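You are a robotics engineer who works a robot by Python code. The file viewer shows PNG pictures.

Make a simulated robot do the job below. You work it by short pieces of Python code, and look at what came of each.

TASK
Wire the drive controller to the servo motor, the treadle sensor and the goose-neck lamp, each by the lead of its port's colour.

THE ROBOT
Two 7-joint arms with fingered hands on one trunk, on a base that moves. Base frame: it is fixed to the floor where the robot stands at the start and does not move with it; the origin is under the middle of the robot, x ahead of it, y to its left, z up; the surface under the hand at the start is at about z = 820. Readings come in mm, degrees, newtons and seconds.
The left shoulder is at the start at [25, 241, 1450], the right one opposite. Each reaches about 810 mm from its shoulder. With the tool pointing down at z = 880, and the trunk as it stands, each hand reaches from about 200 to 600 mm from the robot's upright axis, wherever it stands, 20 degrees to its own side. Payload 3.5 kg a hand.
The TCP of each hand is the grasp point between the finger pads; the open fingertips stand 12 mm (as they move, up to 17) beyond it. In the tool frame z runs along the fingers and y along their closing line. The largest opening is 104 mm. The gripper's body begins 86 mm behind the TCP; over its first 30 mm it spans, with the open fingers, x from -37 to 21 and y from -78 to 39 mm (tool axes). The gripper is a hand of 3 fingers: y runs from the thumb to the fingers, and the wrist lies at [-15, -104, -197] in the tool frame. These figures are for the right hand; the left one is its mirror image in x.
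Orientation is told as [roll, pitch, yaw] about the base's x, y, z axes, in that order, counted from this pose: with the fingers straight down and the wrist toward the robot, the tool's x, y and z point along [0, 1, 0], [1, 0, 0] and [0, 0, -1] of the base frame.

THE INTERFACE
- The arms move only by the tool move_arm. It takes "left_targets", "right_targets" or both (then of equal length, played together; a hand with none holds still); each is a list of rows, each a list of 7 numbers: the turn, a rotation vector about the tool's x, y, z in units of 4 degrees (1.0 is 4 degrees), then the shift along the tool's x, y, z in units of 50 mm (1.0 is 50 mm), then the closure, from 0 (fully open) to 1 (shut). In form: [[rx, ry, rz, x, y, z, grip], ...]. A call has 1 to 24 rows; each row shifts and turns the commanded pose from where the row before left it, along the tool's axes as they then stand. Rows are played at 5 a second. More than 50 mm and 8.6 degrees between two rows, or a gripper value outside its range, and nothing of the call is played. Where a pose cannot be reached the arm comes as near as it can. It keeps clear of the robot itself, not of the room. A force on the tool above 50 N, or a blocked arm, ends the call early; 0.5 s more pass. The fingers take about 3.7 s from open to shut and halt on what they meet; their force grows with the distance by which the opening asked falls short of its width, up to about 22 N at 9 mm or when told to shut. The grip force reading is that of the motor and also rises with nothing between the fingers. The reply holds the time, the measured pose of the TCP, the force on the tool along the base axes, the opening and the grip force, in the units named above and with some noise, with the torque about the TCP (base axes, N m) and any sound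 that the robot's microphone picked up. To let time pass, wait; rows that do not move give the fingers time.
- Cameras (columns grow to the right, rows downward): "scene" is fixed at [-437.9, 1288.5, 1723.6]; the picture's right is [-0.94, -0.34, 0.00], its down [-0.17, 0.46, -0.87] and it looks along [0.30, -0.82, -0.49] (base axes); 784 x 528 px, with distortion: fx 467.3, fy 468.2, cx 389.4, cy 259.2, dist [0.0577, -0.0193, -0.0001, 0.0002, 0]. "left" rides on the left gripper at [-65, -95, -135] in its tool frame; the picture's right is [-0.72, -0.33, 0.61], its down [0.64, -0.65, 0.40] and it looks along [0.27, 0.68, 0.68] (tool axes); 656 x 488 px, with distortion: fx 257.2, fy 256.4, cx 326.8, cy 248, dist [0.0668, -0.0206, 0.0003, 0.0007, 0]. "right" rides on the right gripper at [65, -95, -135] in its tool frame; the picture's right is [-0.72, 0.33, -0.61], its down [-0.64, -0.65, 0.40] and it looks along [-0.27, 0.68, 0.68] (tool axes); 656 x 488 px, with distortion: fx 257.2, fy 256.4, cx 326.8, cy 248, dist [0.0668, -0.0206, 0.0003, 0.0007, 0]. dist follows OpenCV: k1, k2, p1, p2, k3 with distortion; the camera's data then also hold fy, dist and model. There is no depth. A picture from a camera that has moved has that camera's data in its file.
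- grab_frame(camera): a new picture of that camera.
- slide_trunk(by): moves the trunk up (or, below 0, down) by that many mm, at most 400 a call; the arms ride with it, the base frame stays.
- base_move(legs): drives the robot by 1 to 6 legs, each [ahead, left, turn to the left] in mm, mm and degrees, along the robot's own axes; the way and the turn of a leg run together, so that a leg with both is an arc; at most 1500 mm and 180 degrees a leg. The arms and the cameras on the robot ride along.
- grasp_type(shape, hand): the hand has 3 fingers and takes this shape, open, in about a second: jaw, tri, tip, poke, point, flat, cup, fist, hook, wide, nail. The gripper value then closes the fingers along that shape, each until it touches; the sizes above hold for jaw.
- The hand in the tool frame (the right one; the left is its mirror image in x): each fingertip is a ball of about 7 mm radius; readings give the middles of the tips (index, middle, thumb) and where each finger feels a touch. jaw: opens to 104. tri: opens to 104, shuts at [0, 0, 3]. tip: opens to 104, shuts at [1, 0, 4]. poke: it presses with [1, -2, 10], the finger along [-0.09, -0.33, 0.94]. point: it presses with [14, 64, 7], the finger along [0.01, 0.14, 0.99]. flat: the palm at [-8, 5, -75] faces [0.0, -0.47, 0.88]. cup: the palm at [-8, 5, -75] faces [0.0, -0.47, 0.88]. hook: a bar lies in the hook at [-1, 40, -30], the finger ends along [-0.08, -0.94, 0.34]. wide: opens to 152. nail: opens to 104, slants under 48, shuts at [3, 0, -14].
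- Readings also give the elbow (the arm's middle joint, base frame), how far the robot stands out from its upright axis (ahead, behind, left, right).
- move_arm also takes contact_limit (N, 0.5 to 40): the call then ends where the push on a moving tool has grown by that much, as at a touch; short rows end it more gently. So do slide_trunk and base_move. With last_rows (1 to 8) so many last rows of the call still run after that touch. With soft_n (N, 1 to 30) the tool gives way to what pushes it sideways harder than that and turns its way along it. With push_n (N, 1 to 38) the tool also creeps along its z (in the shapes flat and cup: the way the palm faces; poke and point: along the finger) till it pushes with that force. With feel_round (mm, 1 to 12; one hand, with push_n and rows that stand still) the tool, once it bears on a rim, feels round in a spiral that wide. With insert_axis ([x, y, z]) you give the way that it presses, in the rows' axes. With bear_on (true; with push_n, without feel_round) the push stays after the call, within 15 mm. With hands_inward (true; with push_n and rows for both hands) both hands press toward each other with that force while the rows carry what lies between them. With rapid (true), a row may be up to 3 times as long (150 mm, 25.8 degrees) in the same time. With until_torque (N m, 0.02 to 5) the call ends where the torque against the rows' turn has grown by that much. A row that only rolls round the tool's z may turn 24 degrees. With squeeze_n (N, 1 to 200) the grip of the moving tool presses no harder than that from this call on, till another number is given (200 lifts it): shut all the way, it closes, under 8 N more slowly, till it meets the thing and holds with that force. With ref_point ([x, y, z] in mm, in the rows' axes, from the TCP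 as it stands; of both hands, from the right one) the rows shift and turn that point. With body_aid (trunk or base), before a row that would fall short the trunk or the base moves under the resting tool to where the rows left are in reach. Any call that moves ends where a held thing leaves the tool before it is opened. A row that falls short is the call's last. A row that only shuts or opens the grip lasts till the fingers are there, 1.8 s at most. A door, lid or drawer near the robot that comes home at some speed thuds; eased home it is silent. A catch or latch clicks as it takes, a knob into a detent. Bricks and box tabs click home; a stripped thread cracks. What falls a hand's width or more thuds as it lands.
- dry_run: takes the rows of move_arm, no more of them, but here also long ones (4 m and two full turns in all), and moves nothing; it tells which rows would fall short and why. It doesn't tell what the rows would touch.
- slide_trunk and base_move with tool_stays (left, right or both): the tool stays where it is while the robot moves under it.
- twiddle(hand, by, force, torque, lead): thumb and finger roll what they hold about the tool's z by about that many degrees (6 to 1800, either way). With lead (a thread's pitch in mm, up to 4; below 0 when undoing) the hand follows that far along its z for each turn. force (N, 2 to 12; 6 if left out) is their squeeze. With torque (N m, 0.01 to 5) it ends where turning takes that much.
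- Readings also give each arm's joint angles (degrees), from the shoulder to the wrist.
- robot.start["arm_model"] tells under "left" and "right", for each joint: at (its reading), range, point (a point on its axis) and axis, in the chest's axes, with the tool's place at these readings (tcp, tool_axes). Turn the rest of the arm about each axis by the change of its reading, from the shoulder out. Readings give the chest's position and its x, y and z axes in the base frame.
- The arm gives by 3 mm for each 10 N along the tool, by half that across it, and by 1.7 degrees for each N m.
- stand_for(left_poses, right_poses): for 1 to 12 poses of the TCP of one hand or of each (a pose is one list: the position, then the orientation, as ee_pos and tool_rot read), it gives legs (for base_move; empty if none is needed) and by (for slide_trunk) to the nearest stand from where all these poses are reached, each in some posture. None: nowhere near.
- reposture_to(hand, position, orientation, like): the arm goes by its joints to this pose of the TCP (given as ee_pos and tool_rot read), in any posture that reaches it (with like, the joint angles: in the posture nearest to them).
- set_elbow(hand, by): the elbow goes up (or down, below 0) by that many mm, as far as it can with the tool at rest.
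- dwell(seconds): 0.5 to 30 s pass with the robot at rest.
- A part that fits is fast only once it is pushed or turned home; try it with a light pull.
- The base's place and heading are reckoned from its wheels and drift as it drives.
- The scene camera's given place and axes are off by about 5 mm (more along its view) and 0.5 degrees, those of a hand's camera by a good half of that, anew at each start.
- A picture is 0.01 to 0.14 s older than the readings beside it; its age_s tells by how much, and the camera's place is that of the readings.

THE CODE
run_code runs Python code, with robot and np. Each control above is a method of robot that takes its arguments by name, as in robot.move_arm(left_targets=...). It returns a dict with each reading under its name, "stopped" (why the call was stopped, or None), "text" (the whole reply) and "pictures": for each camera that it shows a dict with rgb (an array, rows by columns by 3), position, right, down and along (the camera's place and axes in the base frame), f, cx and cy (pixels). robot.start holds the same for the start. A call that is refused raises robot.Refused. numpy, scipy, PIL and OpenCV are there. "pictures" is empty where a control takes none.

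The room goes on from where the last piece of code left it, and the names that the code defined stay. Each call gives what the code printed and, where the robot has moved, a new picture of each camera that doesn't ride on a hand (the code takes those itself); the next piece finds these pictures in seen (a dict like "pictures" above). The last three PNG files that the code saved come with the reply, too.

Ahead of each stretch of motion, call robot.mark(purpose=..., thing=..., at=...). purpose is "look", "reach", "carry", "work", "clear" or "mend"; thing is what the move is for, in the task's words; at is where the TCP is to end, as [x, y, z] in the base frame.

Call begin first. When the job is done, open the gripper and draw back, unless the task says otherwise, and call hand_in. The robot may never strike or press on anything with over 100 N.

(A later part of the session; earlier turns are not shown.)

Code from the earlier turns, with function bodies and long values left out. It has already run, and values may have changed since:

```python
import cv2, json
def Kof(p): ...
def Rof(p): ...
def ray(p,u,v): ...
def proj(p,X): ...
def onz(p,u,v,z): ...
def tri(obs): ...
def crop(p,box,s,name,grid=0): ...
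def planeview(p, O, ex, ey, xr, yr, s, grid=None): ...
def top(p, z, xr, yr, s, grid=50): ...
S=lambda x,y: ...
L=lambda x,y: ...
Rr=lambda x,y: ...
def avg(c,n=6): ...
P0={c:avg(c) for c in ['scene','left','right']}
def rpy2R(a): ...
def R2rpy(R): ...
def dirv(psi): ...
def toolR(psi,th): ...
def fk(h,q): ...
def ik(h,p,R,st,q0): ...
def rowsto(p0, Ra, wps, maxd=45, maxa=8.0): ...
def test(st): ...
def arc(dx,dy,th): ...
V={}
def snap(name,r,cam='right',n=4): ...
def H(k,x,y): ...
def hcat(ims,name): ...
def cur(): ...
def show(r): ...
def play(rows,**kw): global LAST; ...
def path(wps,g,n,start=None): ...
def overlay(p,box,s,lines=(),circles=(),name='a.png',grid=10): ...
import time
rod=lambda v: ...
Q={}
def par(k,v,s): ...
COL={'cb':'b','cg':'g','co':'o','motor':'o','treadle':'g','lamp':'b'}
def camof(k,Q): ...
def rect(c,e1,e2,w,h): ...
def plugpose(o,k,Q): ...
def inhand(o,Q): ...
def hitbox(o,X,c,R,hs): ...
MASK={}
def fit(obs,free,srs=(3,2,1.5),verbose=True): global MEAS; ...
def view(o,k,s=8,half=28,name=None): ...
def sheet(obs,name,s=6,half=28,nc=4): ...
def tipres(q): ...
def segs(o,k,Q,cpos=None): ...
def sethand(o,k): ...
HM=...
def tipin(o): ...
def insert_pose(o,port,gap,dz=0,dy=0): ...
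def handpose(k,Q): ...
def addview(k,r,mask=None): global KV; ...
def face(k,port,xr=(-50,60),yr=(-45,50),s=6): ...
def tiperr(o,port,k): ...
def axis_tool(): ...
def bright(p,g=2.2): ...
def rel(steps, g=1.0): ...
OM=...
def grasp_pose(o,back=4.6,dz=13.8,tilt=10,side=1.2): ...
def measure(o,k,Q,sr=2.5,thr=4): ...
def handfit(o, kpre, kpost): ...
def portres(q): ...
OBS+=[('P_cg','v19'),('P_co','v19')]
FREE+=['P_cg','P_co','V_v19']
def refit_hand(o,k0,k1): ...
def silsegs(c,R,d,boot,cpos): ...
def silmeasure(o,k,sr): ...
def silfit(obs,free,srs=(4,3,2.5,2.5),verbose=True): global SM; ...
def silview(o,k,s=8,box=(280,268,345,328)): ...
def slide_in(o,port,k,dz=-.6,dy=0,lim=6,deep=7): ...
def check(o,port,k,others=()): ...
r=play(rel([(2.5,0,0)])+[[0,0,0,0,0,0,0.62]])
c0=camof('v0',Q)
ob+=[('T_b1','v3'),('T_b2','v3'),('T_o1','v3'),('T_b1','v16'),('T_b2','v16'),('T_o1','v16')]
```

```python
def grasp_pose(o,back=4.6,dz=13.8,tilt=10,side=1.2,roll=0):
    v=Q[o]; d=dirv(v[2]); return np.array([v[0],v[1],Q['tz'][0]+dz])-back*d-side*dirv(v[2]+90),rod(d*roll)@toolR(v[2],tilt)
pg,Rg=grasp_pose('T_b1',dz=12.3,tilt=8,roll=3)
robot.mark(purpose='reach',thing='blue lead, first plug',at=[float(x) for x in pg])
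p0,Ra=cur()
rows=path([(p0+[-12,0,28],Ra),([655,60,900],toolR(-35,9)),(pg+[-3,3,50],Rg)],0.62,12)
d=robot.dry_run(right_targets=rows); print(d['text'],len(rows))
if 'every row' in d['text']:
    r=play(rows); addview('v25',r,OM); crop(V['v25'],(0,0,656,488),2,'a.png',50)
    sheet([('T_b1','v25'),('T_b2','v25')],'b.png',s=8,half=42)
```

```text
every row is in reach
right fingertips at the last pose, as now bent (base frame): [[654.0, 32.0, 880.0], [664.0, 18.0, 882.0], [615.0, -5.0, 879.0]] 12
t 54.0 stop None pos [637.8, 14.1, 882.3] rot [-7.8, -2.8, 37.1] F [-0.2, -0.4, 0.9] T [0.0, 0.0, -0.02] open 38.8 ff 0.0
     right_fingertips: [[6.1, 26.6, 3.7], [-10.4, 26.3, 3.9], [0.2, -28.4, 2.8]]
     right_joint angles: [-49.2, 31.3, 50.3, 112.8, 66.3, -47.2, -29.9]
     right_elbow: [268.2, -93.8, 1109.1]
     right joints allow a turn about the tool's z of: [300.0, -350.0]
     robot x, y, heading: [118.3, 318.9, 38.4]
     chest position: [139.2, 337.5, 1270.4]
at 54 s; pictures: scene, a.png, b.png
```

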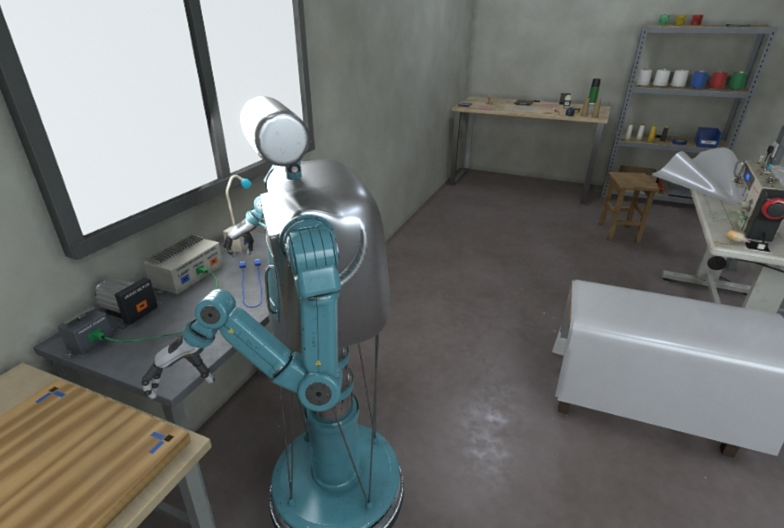

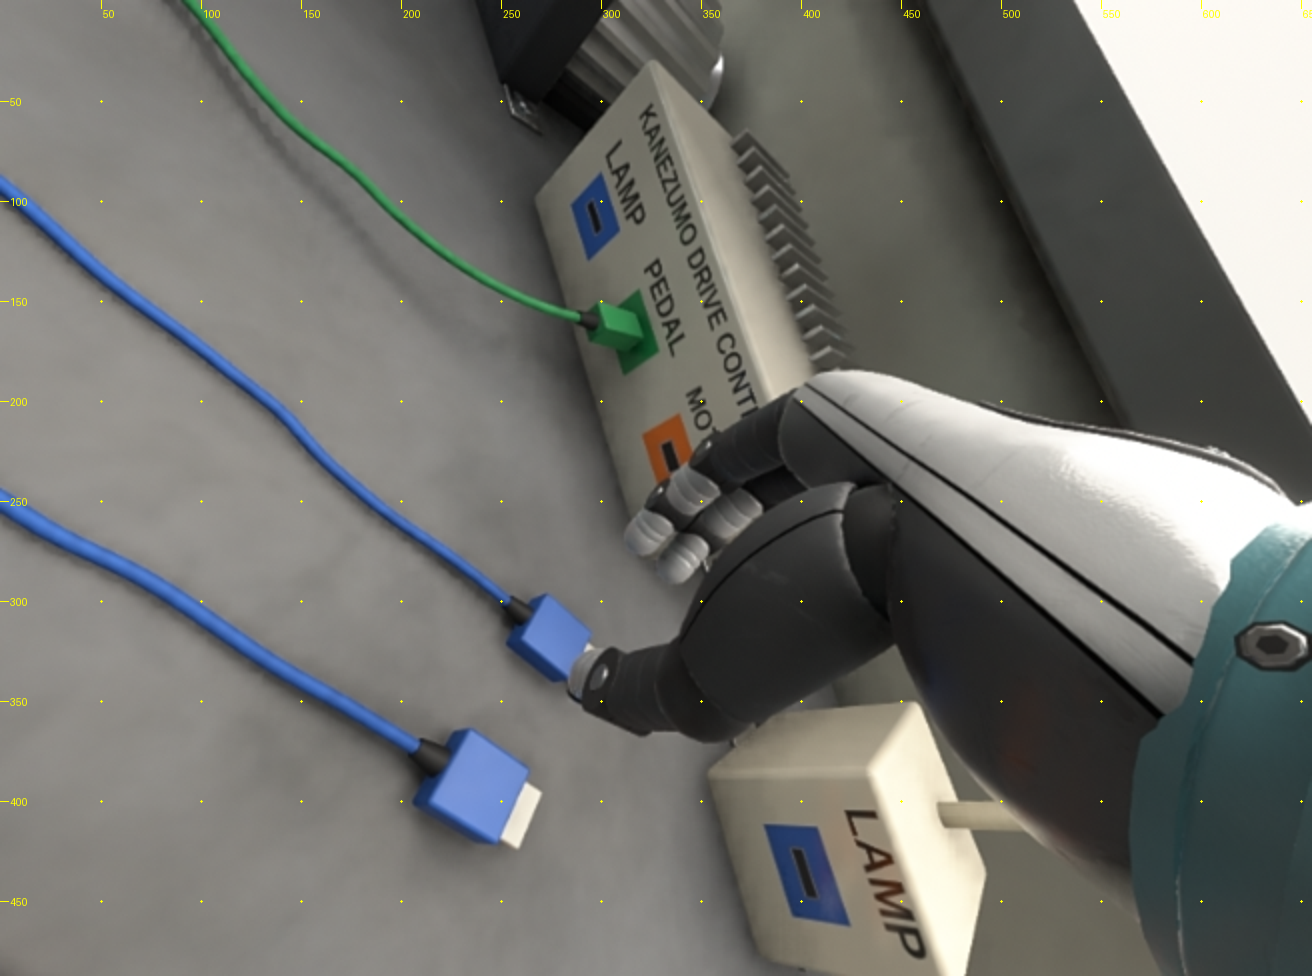

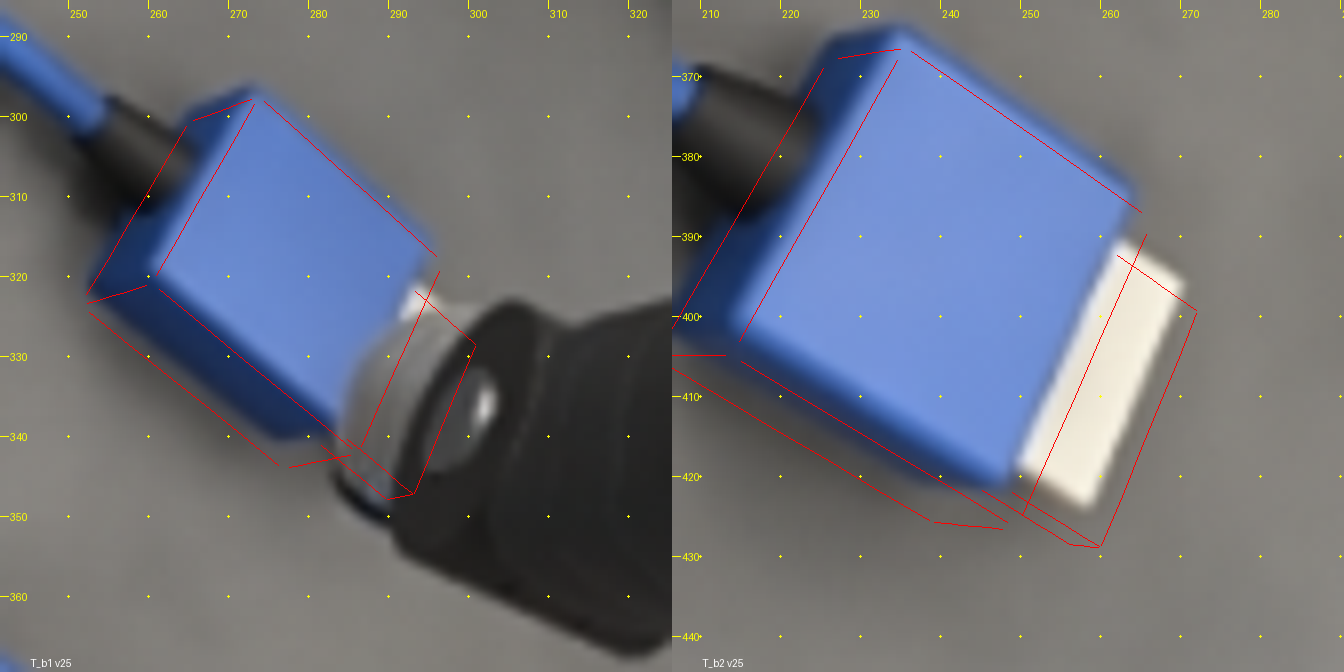

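```python
MASK['v25']=[OM,[(281,345),(284,330),(292,323),(300,350)]]
Q['V_v25'][:3]=[-.5,-1.5,0]
par('dim_b',[27.7,23.3,11,10.15,17.5,4.3,1.38],[.2,1,1,.5,1,.3,.05]); par('P_lamp',Q['P_lamp'],[5,5,1])
o25=[(o,'v25') for o in ['T_b1','T_b2','P_cb','P_co','P_lamp']]
fit(o25,['V_v25','T_b1','T_b2','P_lamp','dim_b','hole_b'],srs=(4,3,2),verbose=0)
OBS+=o25+[('P_cg','v20'),('P_co','v20'),('T_b1','v3'),('T_b2','v3'),('T_b1','v16'),('T_b2','v16')]; FREE+=['V_v25','V_v20','T_b1','T_b2','P_lamp','dim_b']
t0=time.time(); fit(OBS,FREE,srs=(2.5,1.5),verbose=2); print(time.time()-t0)
DB=Q['dim_b'].copy(); Qsave={k:v.copy() for k,v in Q.items()}
silfit([(o,k) for o in ['T_b1','T_b2'] for k in ['v25','v3','v16']],['dim_b','T_b1','T_b2'])
sheet([(o,k) for o in ['T_b1','T_b2'] for k in ['v25','v3','v16']],'b.png',s=6,half=38,nc=3)
```

```text
cost 290.6 n 1850
  cam [-0.94  1.47  2.01 -0.12 -0.45 -0.04] +- [0.25 0.22 0.37 0.05 0.04 0.06]
  tz [820.15] +- [0.26]
  patch [36.07 26.14] +- [0.05 0.04]
  yaw [-3.08] +- [0.1]
  dim_g [27.61 13.9  14.13 10.15  8.01  7.86  1.38] +- [0.06 0.04 0.13 0.01 0.01 0.01 0.01]
  hole_g [8.45 8.27] +- [0.2 0.2]
  hole_b [17.88  4.27] +- [0.51 0.12]
  hole_o [14.87  6.53] +- [0.12 0.06]
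  T_g1 [555.06 319.37 -90.46] +- [0.13 0.13 0.16]
  T_g2 [499.15 319.69 -90.74] +- [0.13 0.13 0.1 ]
  P_cb [727.11 209.6  860.13] +- [0.26 0.28 0.38]
  P_motor [734.81 389.63 860.91] +- [0.48 0.23 0.4 ]
  P_treadle [744.97 549.   860.06] +- [0.6  0.37 0.53]
  V_v1 [ 0.44 -0.59  0.01 -0.08 -0.03  0.03] +- [0.32 0.31 0.34 0.05 0.05 0.04]
  V_v2 [-0.13  0.28 -0.03  0.02  0.   -0.  ] +- [0.24 0.25 0.32 0.05 0.05 0.04]
  V_v3 [-0.23  0.12 -0.17  0.02  0.09 -0.  ] +- [0.16 0.16 0.18 0.04 0.04 0.03]
  V_v4 [-0.01  0.38 -0.14 -0.01  0.01  0.05] +- [0.17 0.17 0.18 0.05 0.04 0.04]
  V_v5 [-0.32  0.57  0.37 -0.01 -0.03 -0.03] +- [0.17 0.17 0.19 0.05 0.05 0.04]
  V_v6 [ 0.04 -0.23  0.05  0.05 -0.01 -0.04] +- [0.33 0.23 0.24 0.06 0.06 0.06]
  V_v7 [-0.28  0.11 -0.53  0.    0.02 -0.  ] +- [0.35 0.3  0.31 0.06 0.06 0.06]
  T_g3 [499.1  321.93 -84.42] +- [0.16 0.15 0.17]
  V_v16 [ 0.87 -0.63 -0.35 -0.03  0.02  0.09] +- [0.2  0.18 0.22 0.04 0.05 0.04]
  V_v17 [-0.15  0.1   0.28  0.03 -0.11 -0.05] +- [0.25 0.2  0.24 0.06 0.05 0.04]
  P_cg [723.36 139.57 860.13] +- [0.28 0.26 0.37]
  P_co [719.6   69.58 860.12] +- [0.35 0.26 0.38]
  V_v19 [-0.1   0.19 -0.1  -0.01  0.01 -0.  ] +- [0.28 0.23 0.24 0.05 0.06 0.05]
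  V_v25 [-0.21 -0.96  0.34 -0.03  0.03 -0.05] +- [0.29 0.26 0.25 0.05 0.06 0.05]
  V_v20 [-0.32  0.4  -0.09  0.01  0.03  0.  ] +- [0.26 0.23 0.24 0.05 0.06 0.05]
  T_b1 [644.31   6.57 -52.65] +- [0.39 0.3  0.44]
  T_b2 [599.77 -27.8  -52.53] +- [0.38 0.34 0.18]
  P_lamp [ 709.28 -119.85  860.19] +- [0.67 0.46 0.5 ]
  dim_b [28.06 22.35 11.42  9.68 17.05  4.32  1.37] +- [0.09 0.07 0.35 0.15 0.14 0.28 0.05]
  {'T_g1@v1': (22, 0.09), 'T_g1@v2': (38, 0.16), 'T_g1@v3': (33, 0.16), 'T_g2@v1': (27, 0.07), 'T_g2@v2': (20, 0.04), 'T_g2@v3': (68, 0.16), 'P_cb@v1': (31, 0.15), 'P_cb@v2': (52, 0.08), 'P_motor@v3': (62, 0.05), 'P_treadle@v1': (15, 0.13), 'T_g1@v4': (34, 0.46), 'T_g2@v4': (82, 0.09), 'P_motor@v4': (77, 0.04), 'P_treadle@v6': (37, 0.04), 'P_motor@v6': (31, 0.09), 'T_g2@v5': (79, 0.11), 'P_motor@v5': (77, 0.05), 'P_treadle@v7': (59, 0.12), 'T_g3@v16': (41, 0.08), 'P_motor@v16': (53, 0.08), 'T_g3@v17': (35, 0.34), 'P_motor@v17': (61, 0.04), 'P_cg@v19': (53, 0.12), 'P_co@v19': (90, 0.09), 'T_b1@v25': (37, 0.15), 'T_b2@v25': (87, 0.08), 'P_cb@v25': (56, 0.06), 'P_co@v25': (34, 0.07), 'P_lamp@v25': (94, 0.08), 'P_cg@v20': (14, 0.05), 'P_co@v20': (131, 0.11), 'T_b1@v3': (17, 0.23), 'T_b2@v3': (23, 0.18), 'T_b1@v16': (15, 0.22), 'T_b2@v16': (18, 0.17)}
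5.315976142883301
cost 184.0 282 [('dim_b', array([27.63, 22.01, 12.  , 10.15, 17.5 ,  4.3 ,  1.35]), array([0.1 , 0.07, 0.08, 0.5 , 1.  , 0.3 , 0.05])), ('T_b1', array([643.96,   6.65, -53.01]), array([0.09, 0.09, 0.28])), ('T_b2', array([600.12, -27.19, -51.59]), array([0.05, 0.05, 0.18]))]
at 54 s; pictures: b.png
```

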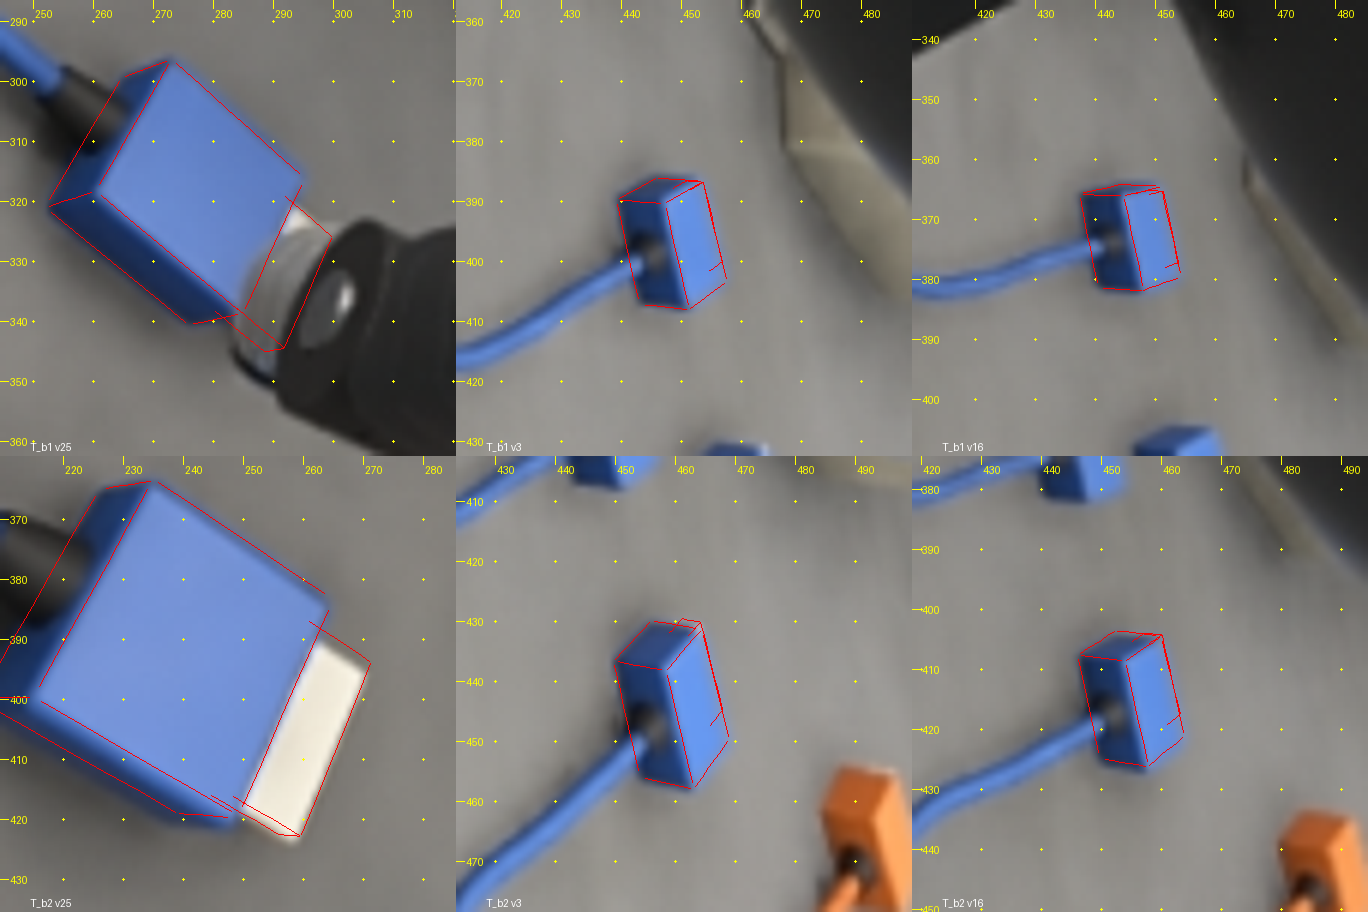

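```python
Q.update(Qsave)
par('dim_b',[27.6,23,11.8,9.9,17.05,4.2,1.38],[.2,.5,.2,.01,.01,.01,.01])
for o in ['T_b1','T_b2']: par(o,Q[o],[.3,.3,.3])
silfit([('T_b1','v25'),('T_b2','v25')],['dim_b','T_b1','T_b2'])
pg,Rg=grasp_pose('T_b1',dz=12.3,tilt=8,roll=3); print(pg)
r=play(path([(pg+[0,0,14],Rg),(pg,Rg)],0.68,6,start=handpose('v25',Q))); addview('v26',r,OM)
MASK['v26']=[[(284,340),(289,321),(300,317),(338,317),(346,295),(340,232),(370,210),(400,186),(440,185),(656,240),(656,488),(580,470),(480,385),(446,321),(400,350),(375,362),(355,371),(325,364),(292,353)]]
fit([('P_cb','v26'),('P_co','v26'),('P_lamp','v26')],['V_v26'],srs=(3,2,1.5),verbose=2)
print(handpose('v26',Q)[0]-pg); sethand('b1','v26'); par('H_b1',Q['H_b1'],[1,2,.3,.5,.7,5]); silfit([('H_b1','v26')],['H_b1'])
hcat([view('T_b1','v26',8,45),silview('H_b1','v26')],'a.png')
```

```text
cost 86.9 150 [('dim_b', array([27.58, 22.02, 12.22,  9.9 , 17.05,  4.2 ,  1.38]), array([0.1 , 0.08, 0.14, 0.01, 0.01, 0.01, 0.01])), ('T_b1', array([644.01,   6.65, -52.43]), array([0.1 , 0.08, 0.21])), ('T_b2', array([600.1 , -27.17, -51.83]), array([0.06, 0.05, 0.17]))]
[640.25   9.56 832.45]
t 55.5 stop None pos [639.8, 9.9, 834.3] rot [-8.1, -3.4, 37.1] F [-0.5, -0.1, 1.8] T [-0.06, 0.02, -0.01] open 34.3 ff 0.2
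     right_fingertips: [[5.9, 22.9, 3.8], [-10.5, 24.2, 3.7], [0.2, -25.5, 3.5]]
     right_touch: [-, -, [4.1, -27.8, 12.1]]
     right_joint angles: [-44.9, 30.5, 43.4, 104.8, 66.5, -41.1, -36.4]
     right_elbow: [269.1, -83.8, 1090.5]
     right joints allow a turn about the tool's z of: [60.0, -190.0]
     robot x, y, heading: [118.3, 318.9, 38.4]
     chest position: [139.1, 337.7, 1270.6]
cost 22.0 n 242
  V_v26 [ 0.55  0.62 -0.41 -0.01  0.04  0.01] +- [0.05 0.09 0.08 0.02 0.06 0.03]
  {'P_cb@v26': (68, 0.06), 'P_co@v26': (38, 0.05), 'P_lamp@v26': (118, 0.08)}
[0.32 0.49 1.84]
[-3.6   0.22  8.65 -3.34 -1.9   0.43]
cost 15.7 55 [('H_b1', array([-3.36,  0.29,  8.32, -2.89, -1.77,  1.25]), array([0.13, 0.2 , 0.26, 0.46, 0.49, 0.42]))]
at 55 s; pictures: scene, a.png
```

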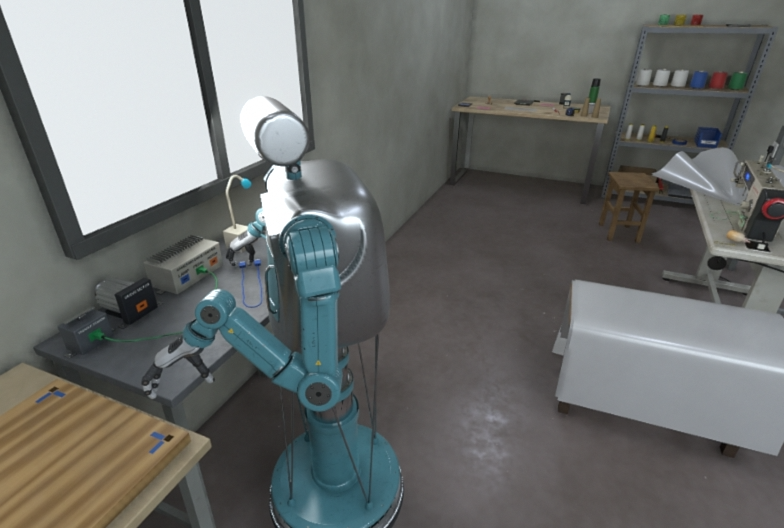

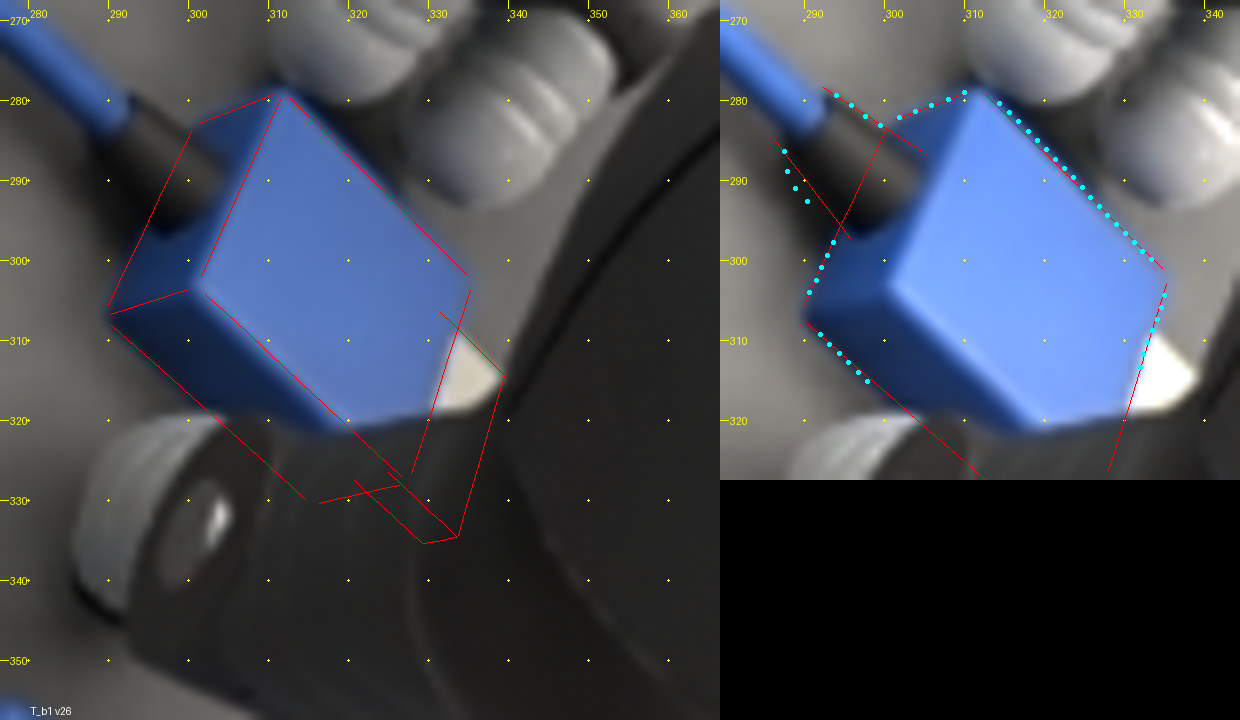

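```python
_sm=silmeasure
def silmeasure(o,k,sr):
    M=_sm(o,k,sr)
    if plugpose(o,k,Q)[0][2]<835: M=M[M[:,0]<12]
    return M
Q['T_b1']=Qsave['T_b1'].copy();Q['T_b2']=Qsave['T_b2'].copy()
silfit([('T_b1','v25'),('T_b2','v25'),('T_b1','v26'),('T_b2','v26')],['dim_b','T_b1','T_b2'])
pg,Rg=grasp_pose('T_b1',back=4.8,dz=13.0,tilt=8,roll=0.8); print(pg)
r=play(rowsto(*handpose('v26',Q),[(pg,Rg,0.72,2)])+[[0,0,0,0,0,0,1.0]]*2); addview('v27',r,HM)
sethand('b1','v27')
hcat([view('T_b1','v27',8,45),silview('H_b1','v27')],'a.png')
```

```text
cost 58.7 275 [('dim_b', array([27.64, 22.78, 12.1 ,  9.9 , 17.05,  4.2 ,  1.38]), array([0.07, 0.05, 0.09, 0.01, 0.01, 0.01, 0.01])), ('T_b1', array([644.21,   6.71, -52.85]), array([0.07, 0.05, 0.22])), ('T_b2', array([599.74, -27.41, -52.52]), array([0.04, 0.03, 0.13]))]
[640.36   9.81 833.15]
t 56.8 stop None pos [638.9, 7.4, 832.2] rot [-8.0, -0.6, 37.4] F [0.2, 0.8, 2.5] T [0.05, -0.06, 0.01] open 23.0 ff 21.8
     right_mean force: [1.24, 0.35, 2.2]
     right_fingertips: [[6.0, 16.4, 2.6], [-10.8, 18.7, 3.4], [-0.2, -14.6, 2.0]]
     right_touch: [[6.9, 13.8, 4.6], [-11.8, 14.4, 3.2], [-0.2, -9.9, 2.3]]
     right_joint angles: [-44.7, 32.0, 42.9, 104.9, 64.2, -43.5, -33.5]
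     right_elbow: [278.8, -82.6, 1090.9]
     right joints allow a turn about the tool's z of: [70.0, -180.0]
     robot x, y, heading: [118.3, 318.9, 38.4]
     chest position: [139.1, 337.7, 1270.5]
[-3.22  2.72  7.18 -0.61 -1.99 -0.27]
at 57 s; pictures: scene, a.png
```

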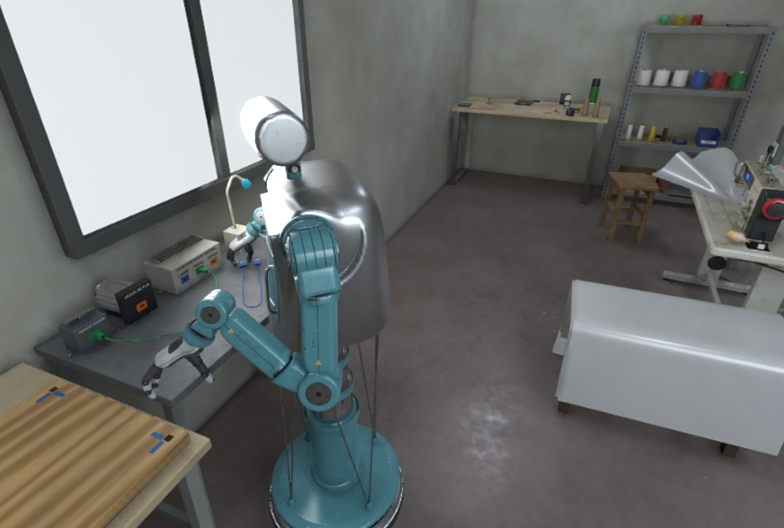

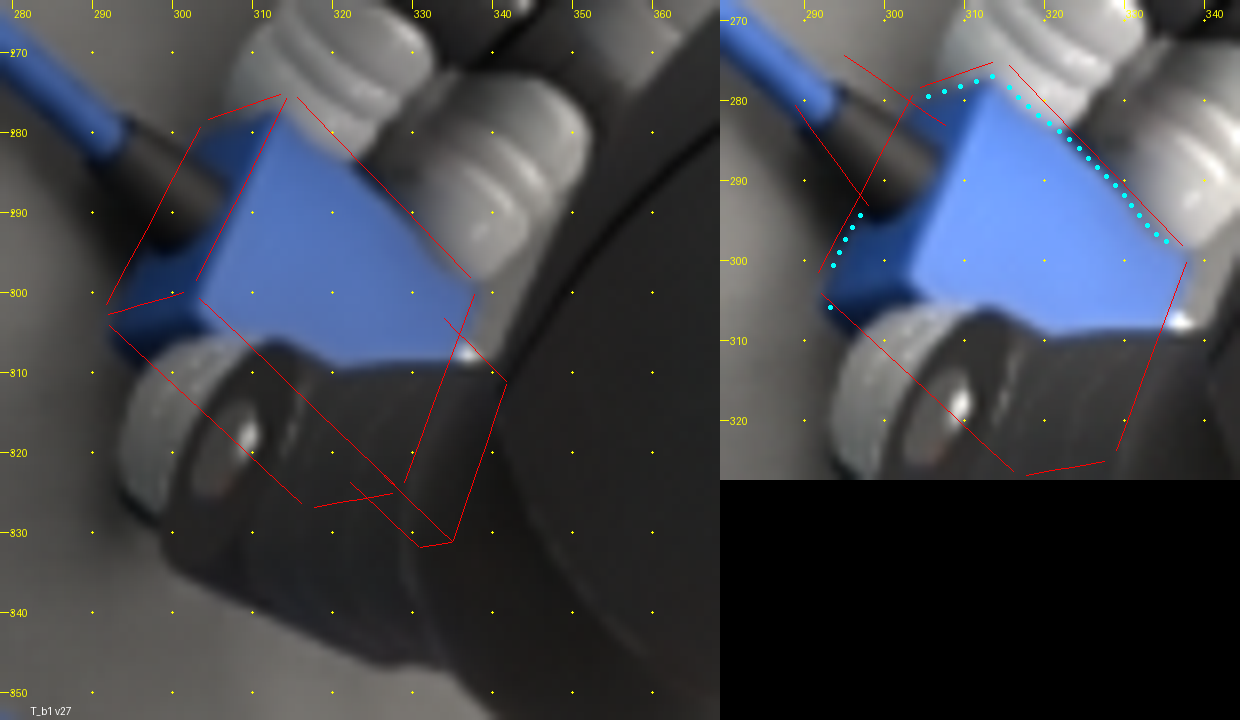

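```python
HB=[(292,322),(294,312),(303,306),(314,305.5),(321,308.5),(341,308),(350,282),(372,258),(345,232),(370,210),(400,188),(440,185),(656,240),(656,488),(580,470),(480,385),(446,319),(400,343),(375,355),(355,361),(333,349),(300,335)]
MASK['v27']=[HB]
fit([('P_cb','v27'),('P_co','v27'),('P_lamp','v27')],['V_v27'],srs=(3,2,1.5),verbose=2)
sethand('b1','v27'); par('H_b1',Q['H_b1'],[1,2,.3,.7,.7,5]); silfit([('H_b1','v27')],['H_b1'])
robot.mark(purpose='carry',thing='blue lead, first plug, to the drive controller',at=[float(x) for x in insert_pose('H_b1','P_cb',3)[0]])
pi_,Ri=insert_pose('H_b1','P_cb',52,6); print(pi_,R2rpy(Ri))
p0,Ra=cur()
rows=path([(p0+[0,3,25],Ra),([650,90,900],toolR(-32,8)),([650,170,900],toolR(-13,8)),(pi_,Ri)],1.0,15)
d=robot.dry_run(right_targets=rows); print(d['text'],len(rows))
if 'every row' in d['text']:
    r=play(rows); addview('v28',r,HB); crop(V['v28'],(0,0,656,488),2,'a.png',50)
    check('H_b1','P_cb','v28')
```

```text
cost 24.0 n 247
  V_v27 [ 0.19  1.03  0.03  0.08  0.03 -0.04] +- [0.05 0.09 0.08 0.02 0.06 0.03]
  {'P_cb@v27': (73, 0.06), 'P_co@v27': (36, 0.07), 'P_lamp@v27': (120, 0.07)}
[-3.92  1.95  7.29 -0.64 -2.07 -0.23]
cost 14.2 37 [('H_b1', array([-4.1 ,  1.63,  7.33, -0.66, -1.97,  0.64]), array([0.15, 0.24, 0.29, 0.63, 0.57, 0.66]))]
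[646.32 212.29 872.79] [-8.03 -0.65 86.28]
every row is in reach
right fingertips at the last pose, as now bent (base frame): [[642.0, 232.0, 868.0], [659.0, 233.0, 870.0], [646.0, 199.0, 870.0]] 15
t 60.2 stop None pos [646.2, 213.4, 872.5] rot [-7.9, -0.4, 86.0] F [0.4, -1.3, 0.2] T [0.02, 0.0, -0.01] open 21.5 ff 21.9
     right_fingertips: [[6.0, 16.4, 2.6], [-10.8, 18.7, 3.4], [0.2, -14.6, 2.5]]
     right_touch: [[4.8, 12.9, 3.3], [-10.9, 14.6, 2.9], [0.4, -10.5, 1.9]]
     right_joint angles: [-25.0, 57.8, 14.2, 108.9, 80.2, -50.1, -51.5]
     right_elbow: [423.4, -73.5, 1121.3]
     right joints allow a turn about the tool's z of: [100.0, -170.0]
     robot x, y, heading: [118.3, 318.9, 38.4]
     chest position: [139.3, 337.6, 1270.5]
rigid (array([-52.  ,   1.84,   5.26]), array([-0.21,  0.19, -0.25]))
seen [-4.26  1.39  7.39 -0.74 -1.24  1.71] (array([-51.84,   2.04,   4.92]), array([-0.27,  0.92,  0.83]))
at 60 s; pictures: scene, a.png, b.png
```

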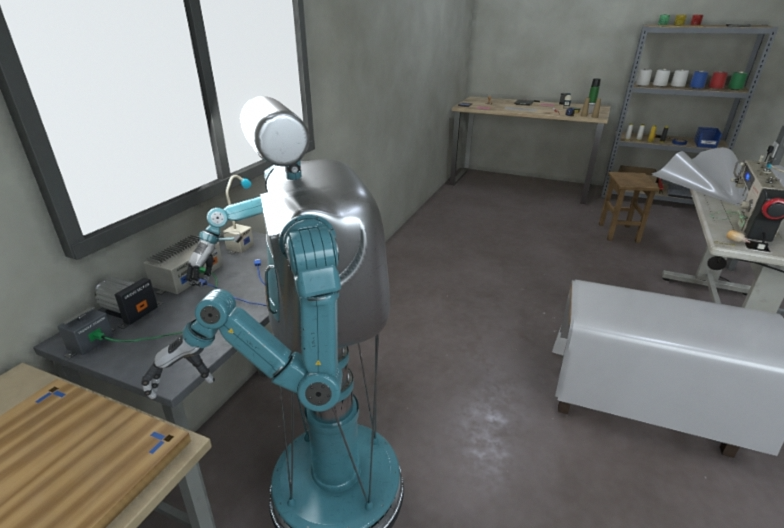

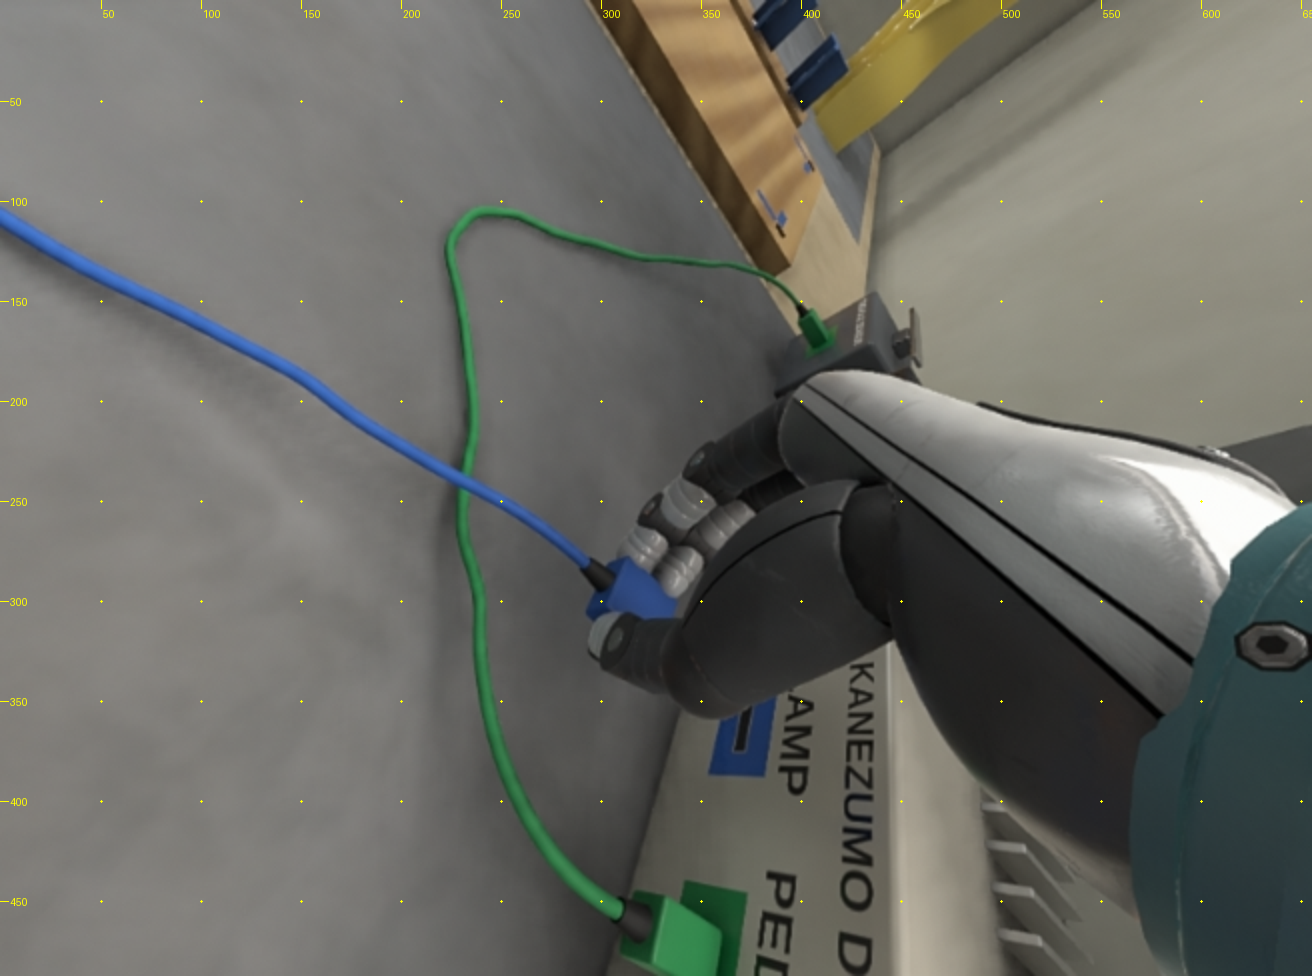

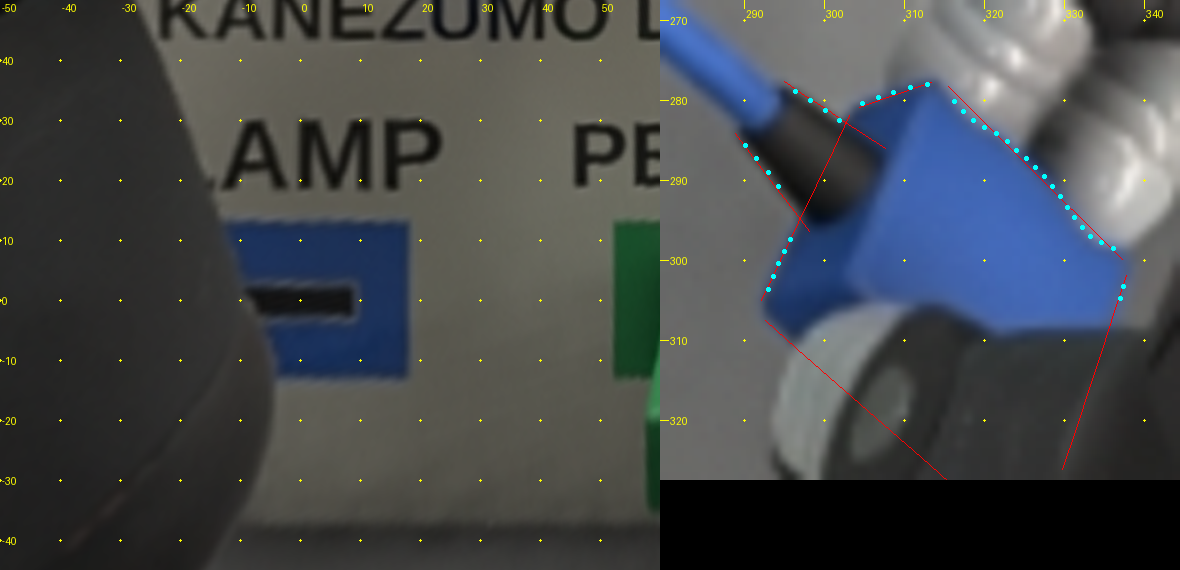

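```python
SEATED=['treadle','cg']
def seatmask(k):
    for s in SEATED:
        x='F_'+COL[s]+'x'; Q[x]=np.r_[Q['P_'+s]-14*dirv(Q['yaw'][0]),0,0,Q['yaw'][0]]
        u=proj(camof(k,Q),segs(x,k,Q)[0][:12].reshape(-1,3))
        if u.min()>-500: MASK.setdefault(k,[]).append([tuple(a) for a in cv2.convexHull(u.astype(np.float32))[:,0]])
par('H_b1',[-4.25,1.6,7.37,-0.7,-1.6,1.5],[1,1,.3,.5,.7,3])
pi_,Ri=insert_pose('H_b1','P_cb',3.5,-.3)
r=play(path([(pi_,Ri)],1.0,6,start=handpose('v28',Q))); addview('v29',r,HB); seatmask('v29')
check('H_b1','P_cb','v29',['P_cg']); print(Q['V_v29'])
crop(V['v29'],(0,0,656,488),2,'a.png',50)
```

```text
t 61.8 stop None pos [695.4, 210.4, 865.2] rot [-8.8, -0.9, 85.6] F [0.6, 0.2, -0.8] T [0.01, -0.01, 0.0] open 21.5 ff 22.1
     right_fingertips: [[6.0, 16.4, 2.6], [-10.8, 18.7, 3.4], [0.2, -14.6, 2.5]]
     right_touch: [[4.6, 13.2, 2.7], [-10.9, 14.8, 2.7], [0.1, -9.5, 1.9]]
     right_joint angles: [-13.6, 58.5, 7.8, 97.4, 85.0, -51.7, -58.8]
     right_elbow: [446.2, -54.9, 1113.9]
     right joints allow a turn about the tool's z of: [300.0, -150.0]
     robot x, y, heading: [118.3, 318.9, 38.4]
     chest position: [139.4, 337.7, 1270.5]
rigid (array([-3.59,  0.84, -0.88]), array([ 0.21, -0.35,  0.13]))
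seen [-4.16  1.45  7.46 -0.84 -1.08  1.79] (array([-3.68,  0.81, -1.2 ]), array([0.07, 0.17, 0.43]))
[-0.83 -0.04 -0.07  0.03  0.04 -0.05]
at 62 s; pictures: scene, b.png, a.png
```

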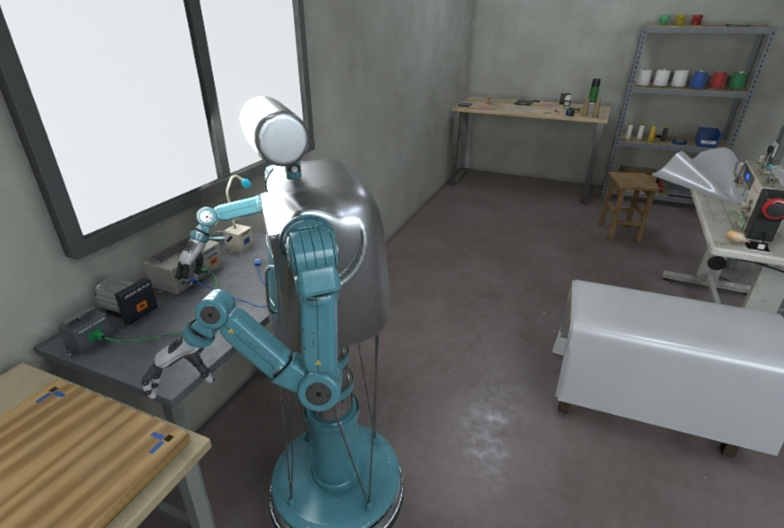

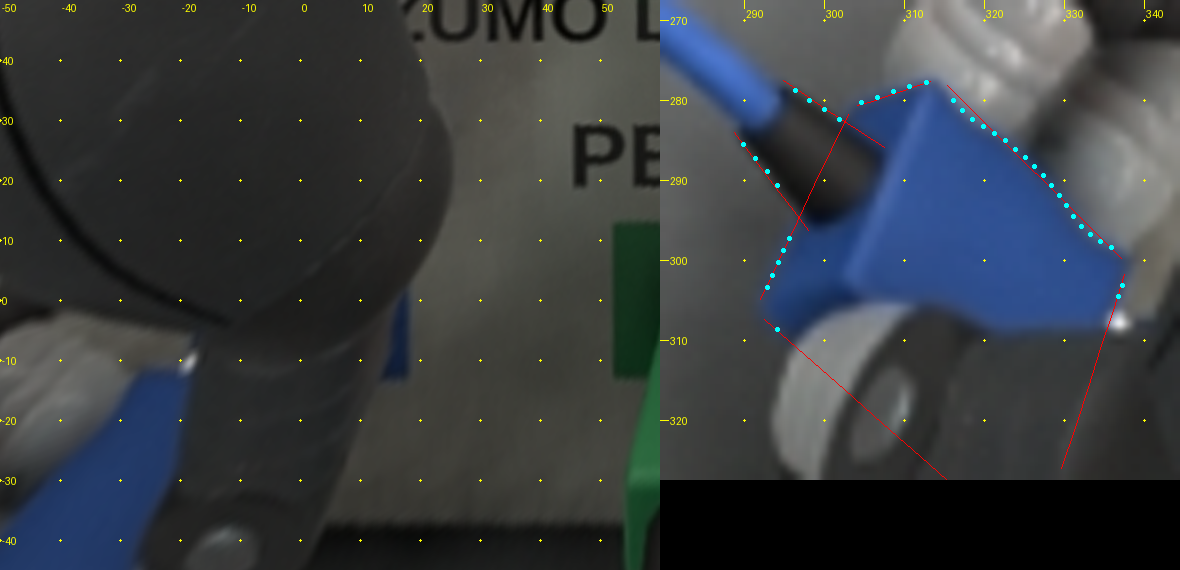

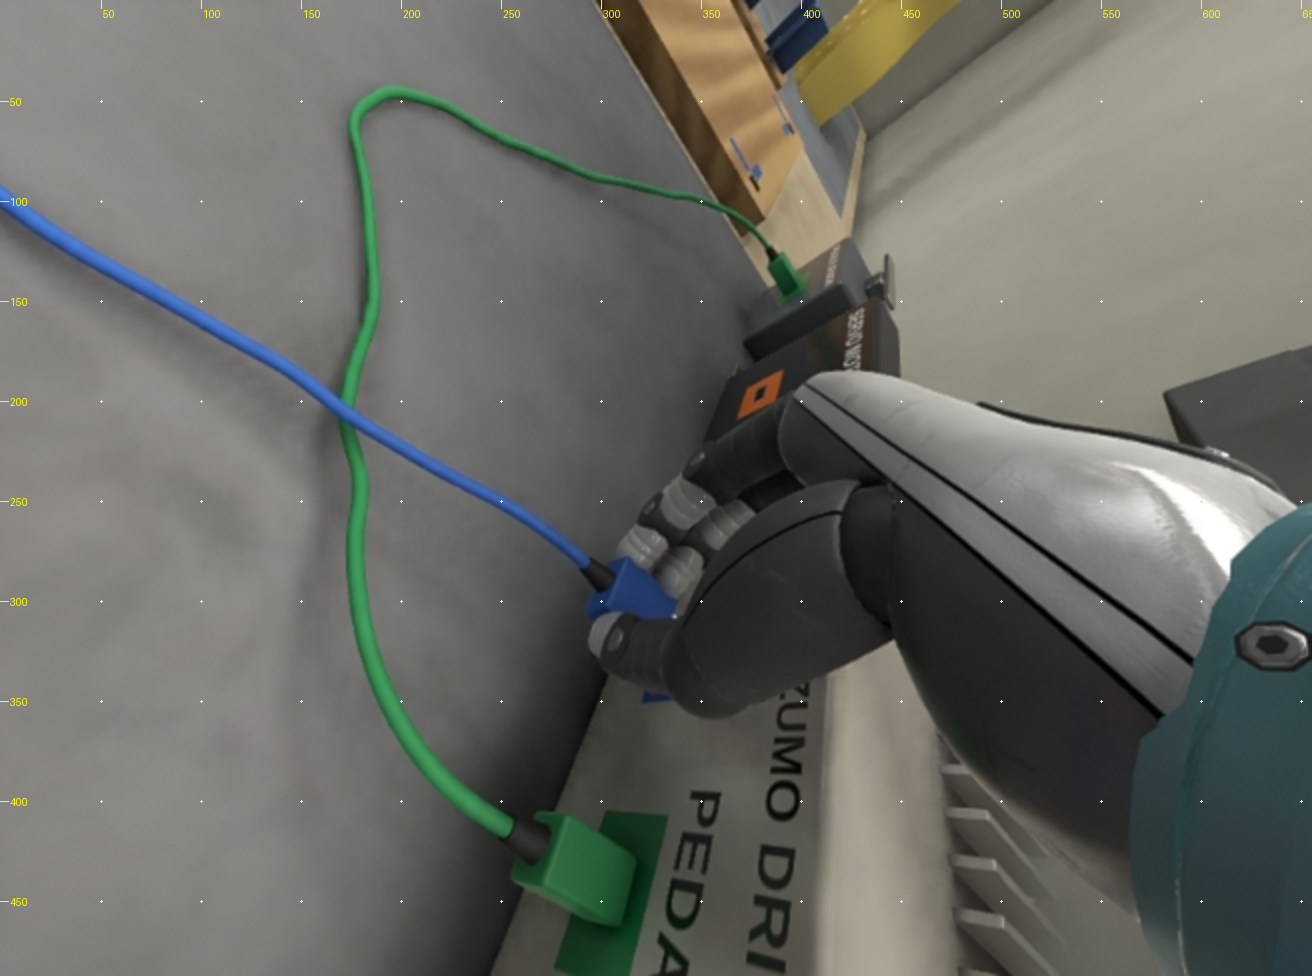

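```python
robot.mark(purpose='work',thing='blue plug into the drive controller',at=[float(x) for x in insert_pose('H_b1','P_cb',-10)[0]])
r=slide_in('H_b1','P_cb','v29',-.1,-.1); addview('v30',r,HB); seatmask('v30'); check('H_b1','P_cb','v30',['P_cg'])
```

```text
t 63.7 stop stopped in row 7 (right hand): the force on the tool changed by as much as was asked; the commanded pose now lies on the row's line, as far along as the tool got pos [698.6, 208.8, 866.7] rot [-8.0, -0.8, 85.7] F [-2.5, 0.3, -0.2] T [0.02, -0.01, 0.02] open 21.5 ff 22.2
     right_fingertips: [[6.0, 16.4, 2.6], [-10.8, 18.7, 3.4], [1.4, -14.2, 1.3]]
     right_touch: [[6.2, 13.3, 3.7], [-11.2, 14.4, 3.0], [0.7, -10.3, 2.5]]
     right_joint angles: [-11.8, 58.8, 7.0, 95.9, 85.9, -52.9, -59.4]
     right_elbow: [452.5, -52.4, 1114.0]
     right joints allow a turn about the tool's z of: [300.0, -150.0]
     robot x, y, heading: [118.4, 318.9, 38.4]
     chest position: [139.1, 337.7, 1270.5]
     stopped in row 7 (right hand): the force on the tool changed by as much as was asked; the commanded pose now lies on the row's line, as far along as the tool got
rigid (array([0.62, 0.22, 0.32]), array([0.08, 0.4 , 0.26]))
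seen [-3.73  1.54  7.51 -0.91 -0.94  1.57] (array([ 0.12,  0.2 , -0.16]), array([-0.13,  1.07,  0.33]))
at 64 s; pictures: scene, b.png
```

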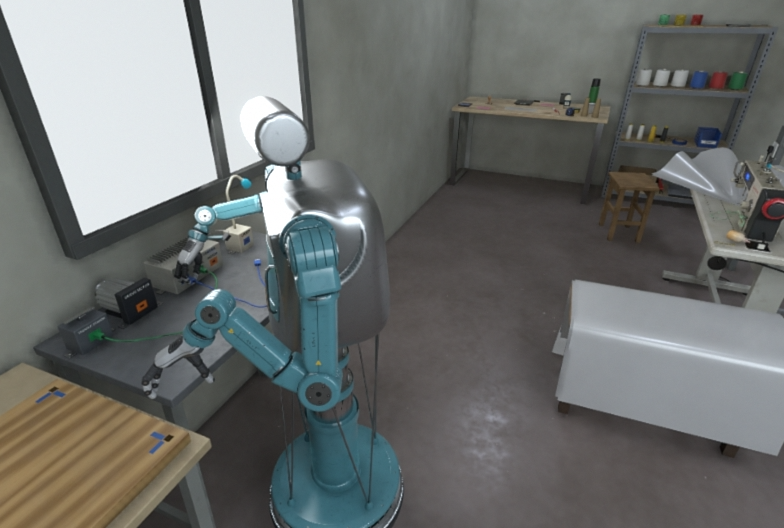

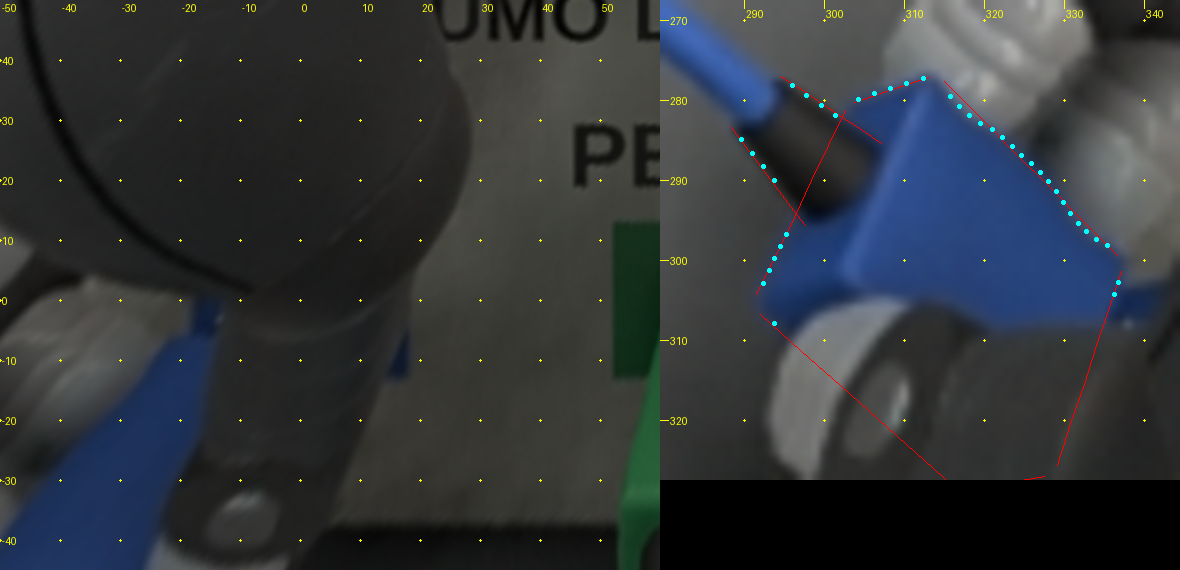

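```python
r=play(rel([(-.3,0,-.5),(-.3,0,-1.0),(.5,0,-1.1),(1.5,0,-1.1),(2.5,0,-1.1),(3.5,0,-1.1)])); addview('v31',r,HB); seatmask('v31'); check('H_b1','P_cb','v31',['P_cg'])
```

```text
t 65.1 stop None pos [701.3, 209.5, 865.7] rot [-8.0, -0.8, 85.8] F [-3.2, -0.4, 0.0] T [-0.01, 0.0, 0.03] open 21.4 ff 22.1
     right_fingertips: [[6.0, 16.4, 2.6], [-10.8, 18.7, 3.4], [1.4, -14.2, 1.3]]
     right_touch: [[5.9, 13.4, 3.1], [-10.8, 14.5, 2.8], [0.9, -10.8, 1.5]]
     right_joint angles: [-10.8, 58.7, 6.4, 95.0, 86.2, -53.3, -60.0]
     right_elbow: [453.6, -50.9, 1112.0]
     right joints allow a turn about the tool's z of: [290.0, -150.0]
     robot x, y, heading: [118.3, 318.9, 38.4]
     chest position: [138.8, 337.6, 1270.5]
rigid (array([ 3.23,  0.27, -0.44]), array([0.08, 0.41, 0.33]))
seen [-3.49  1.54  7.52 -0.92 -0.9   0.89] (array([ 2.49, -0.02, -0.99]), array([-0.14,  1.12, -0.28]))
at 65 s; pictures: scene, b.png
```

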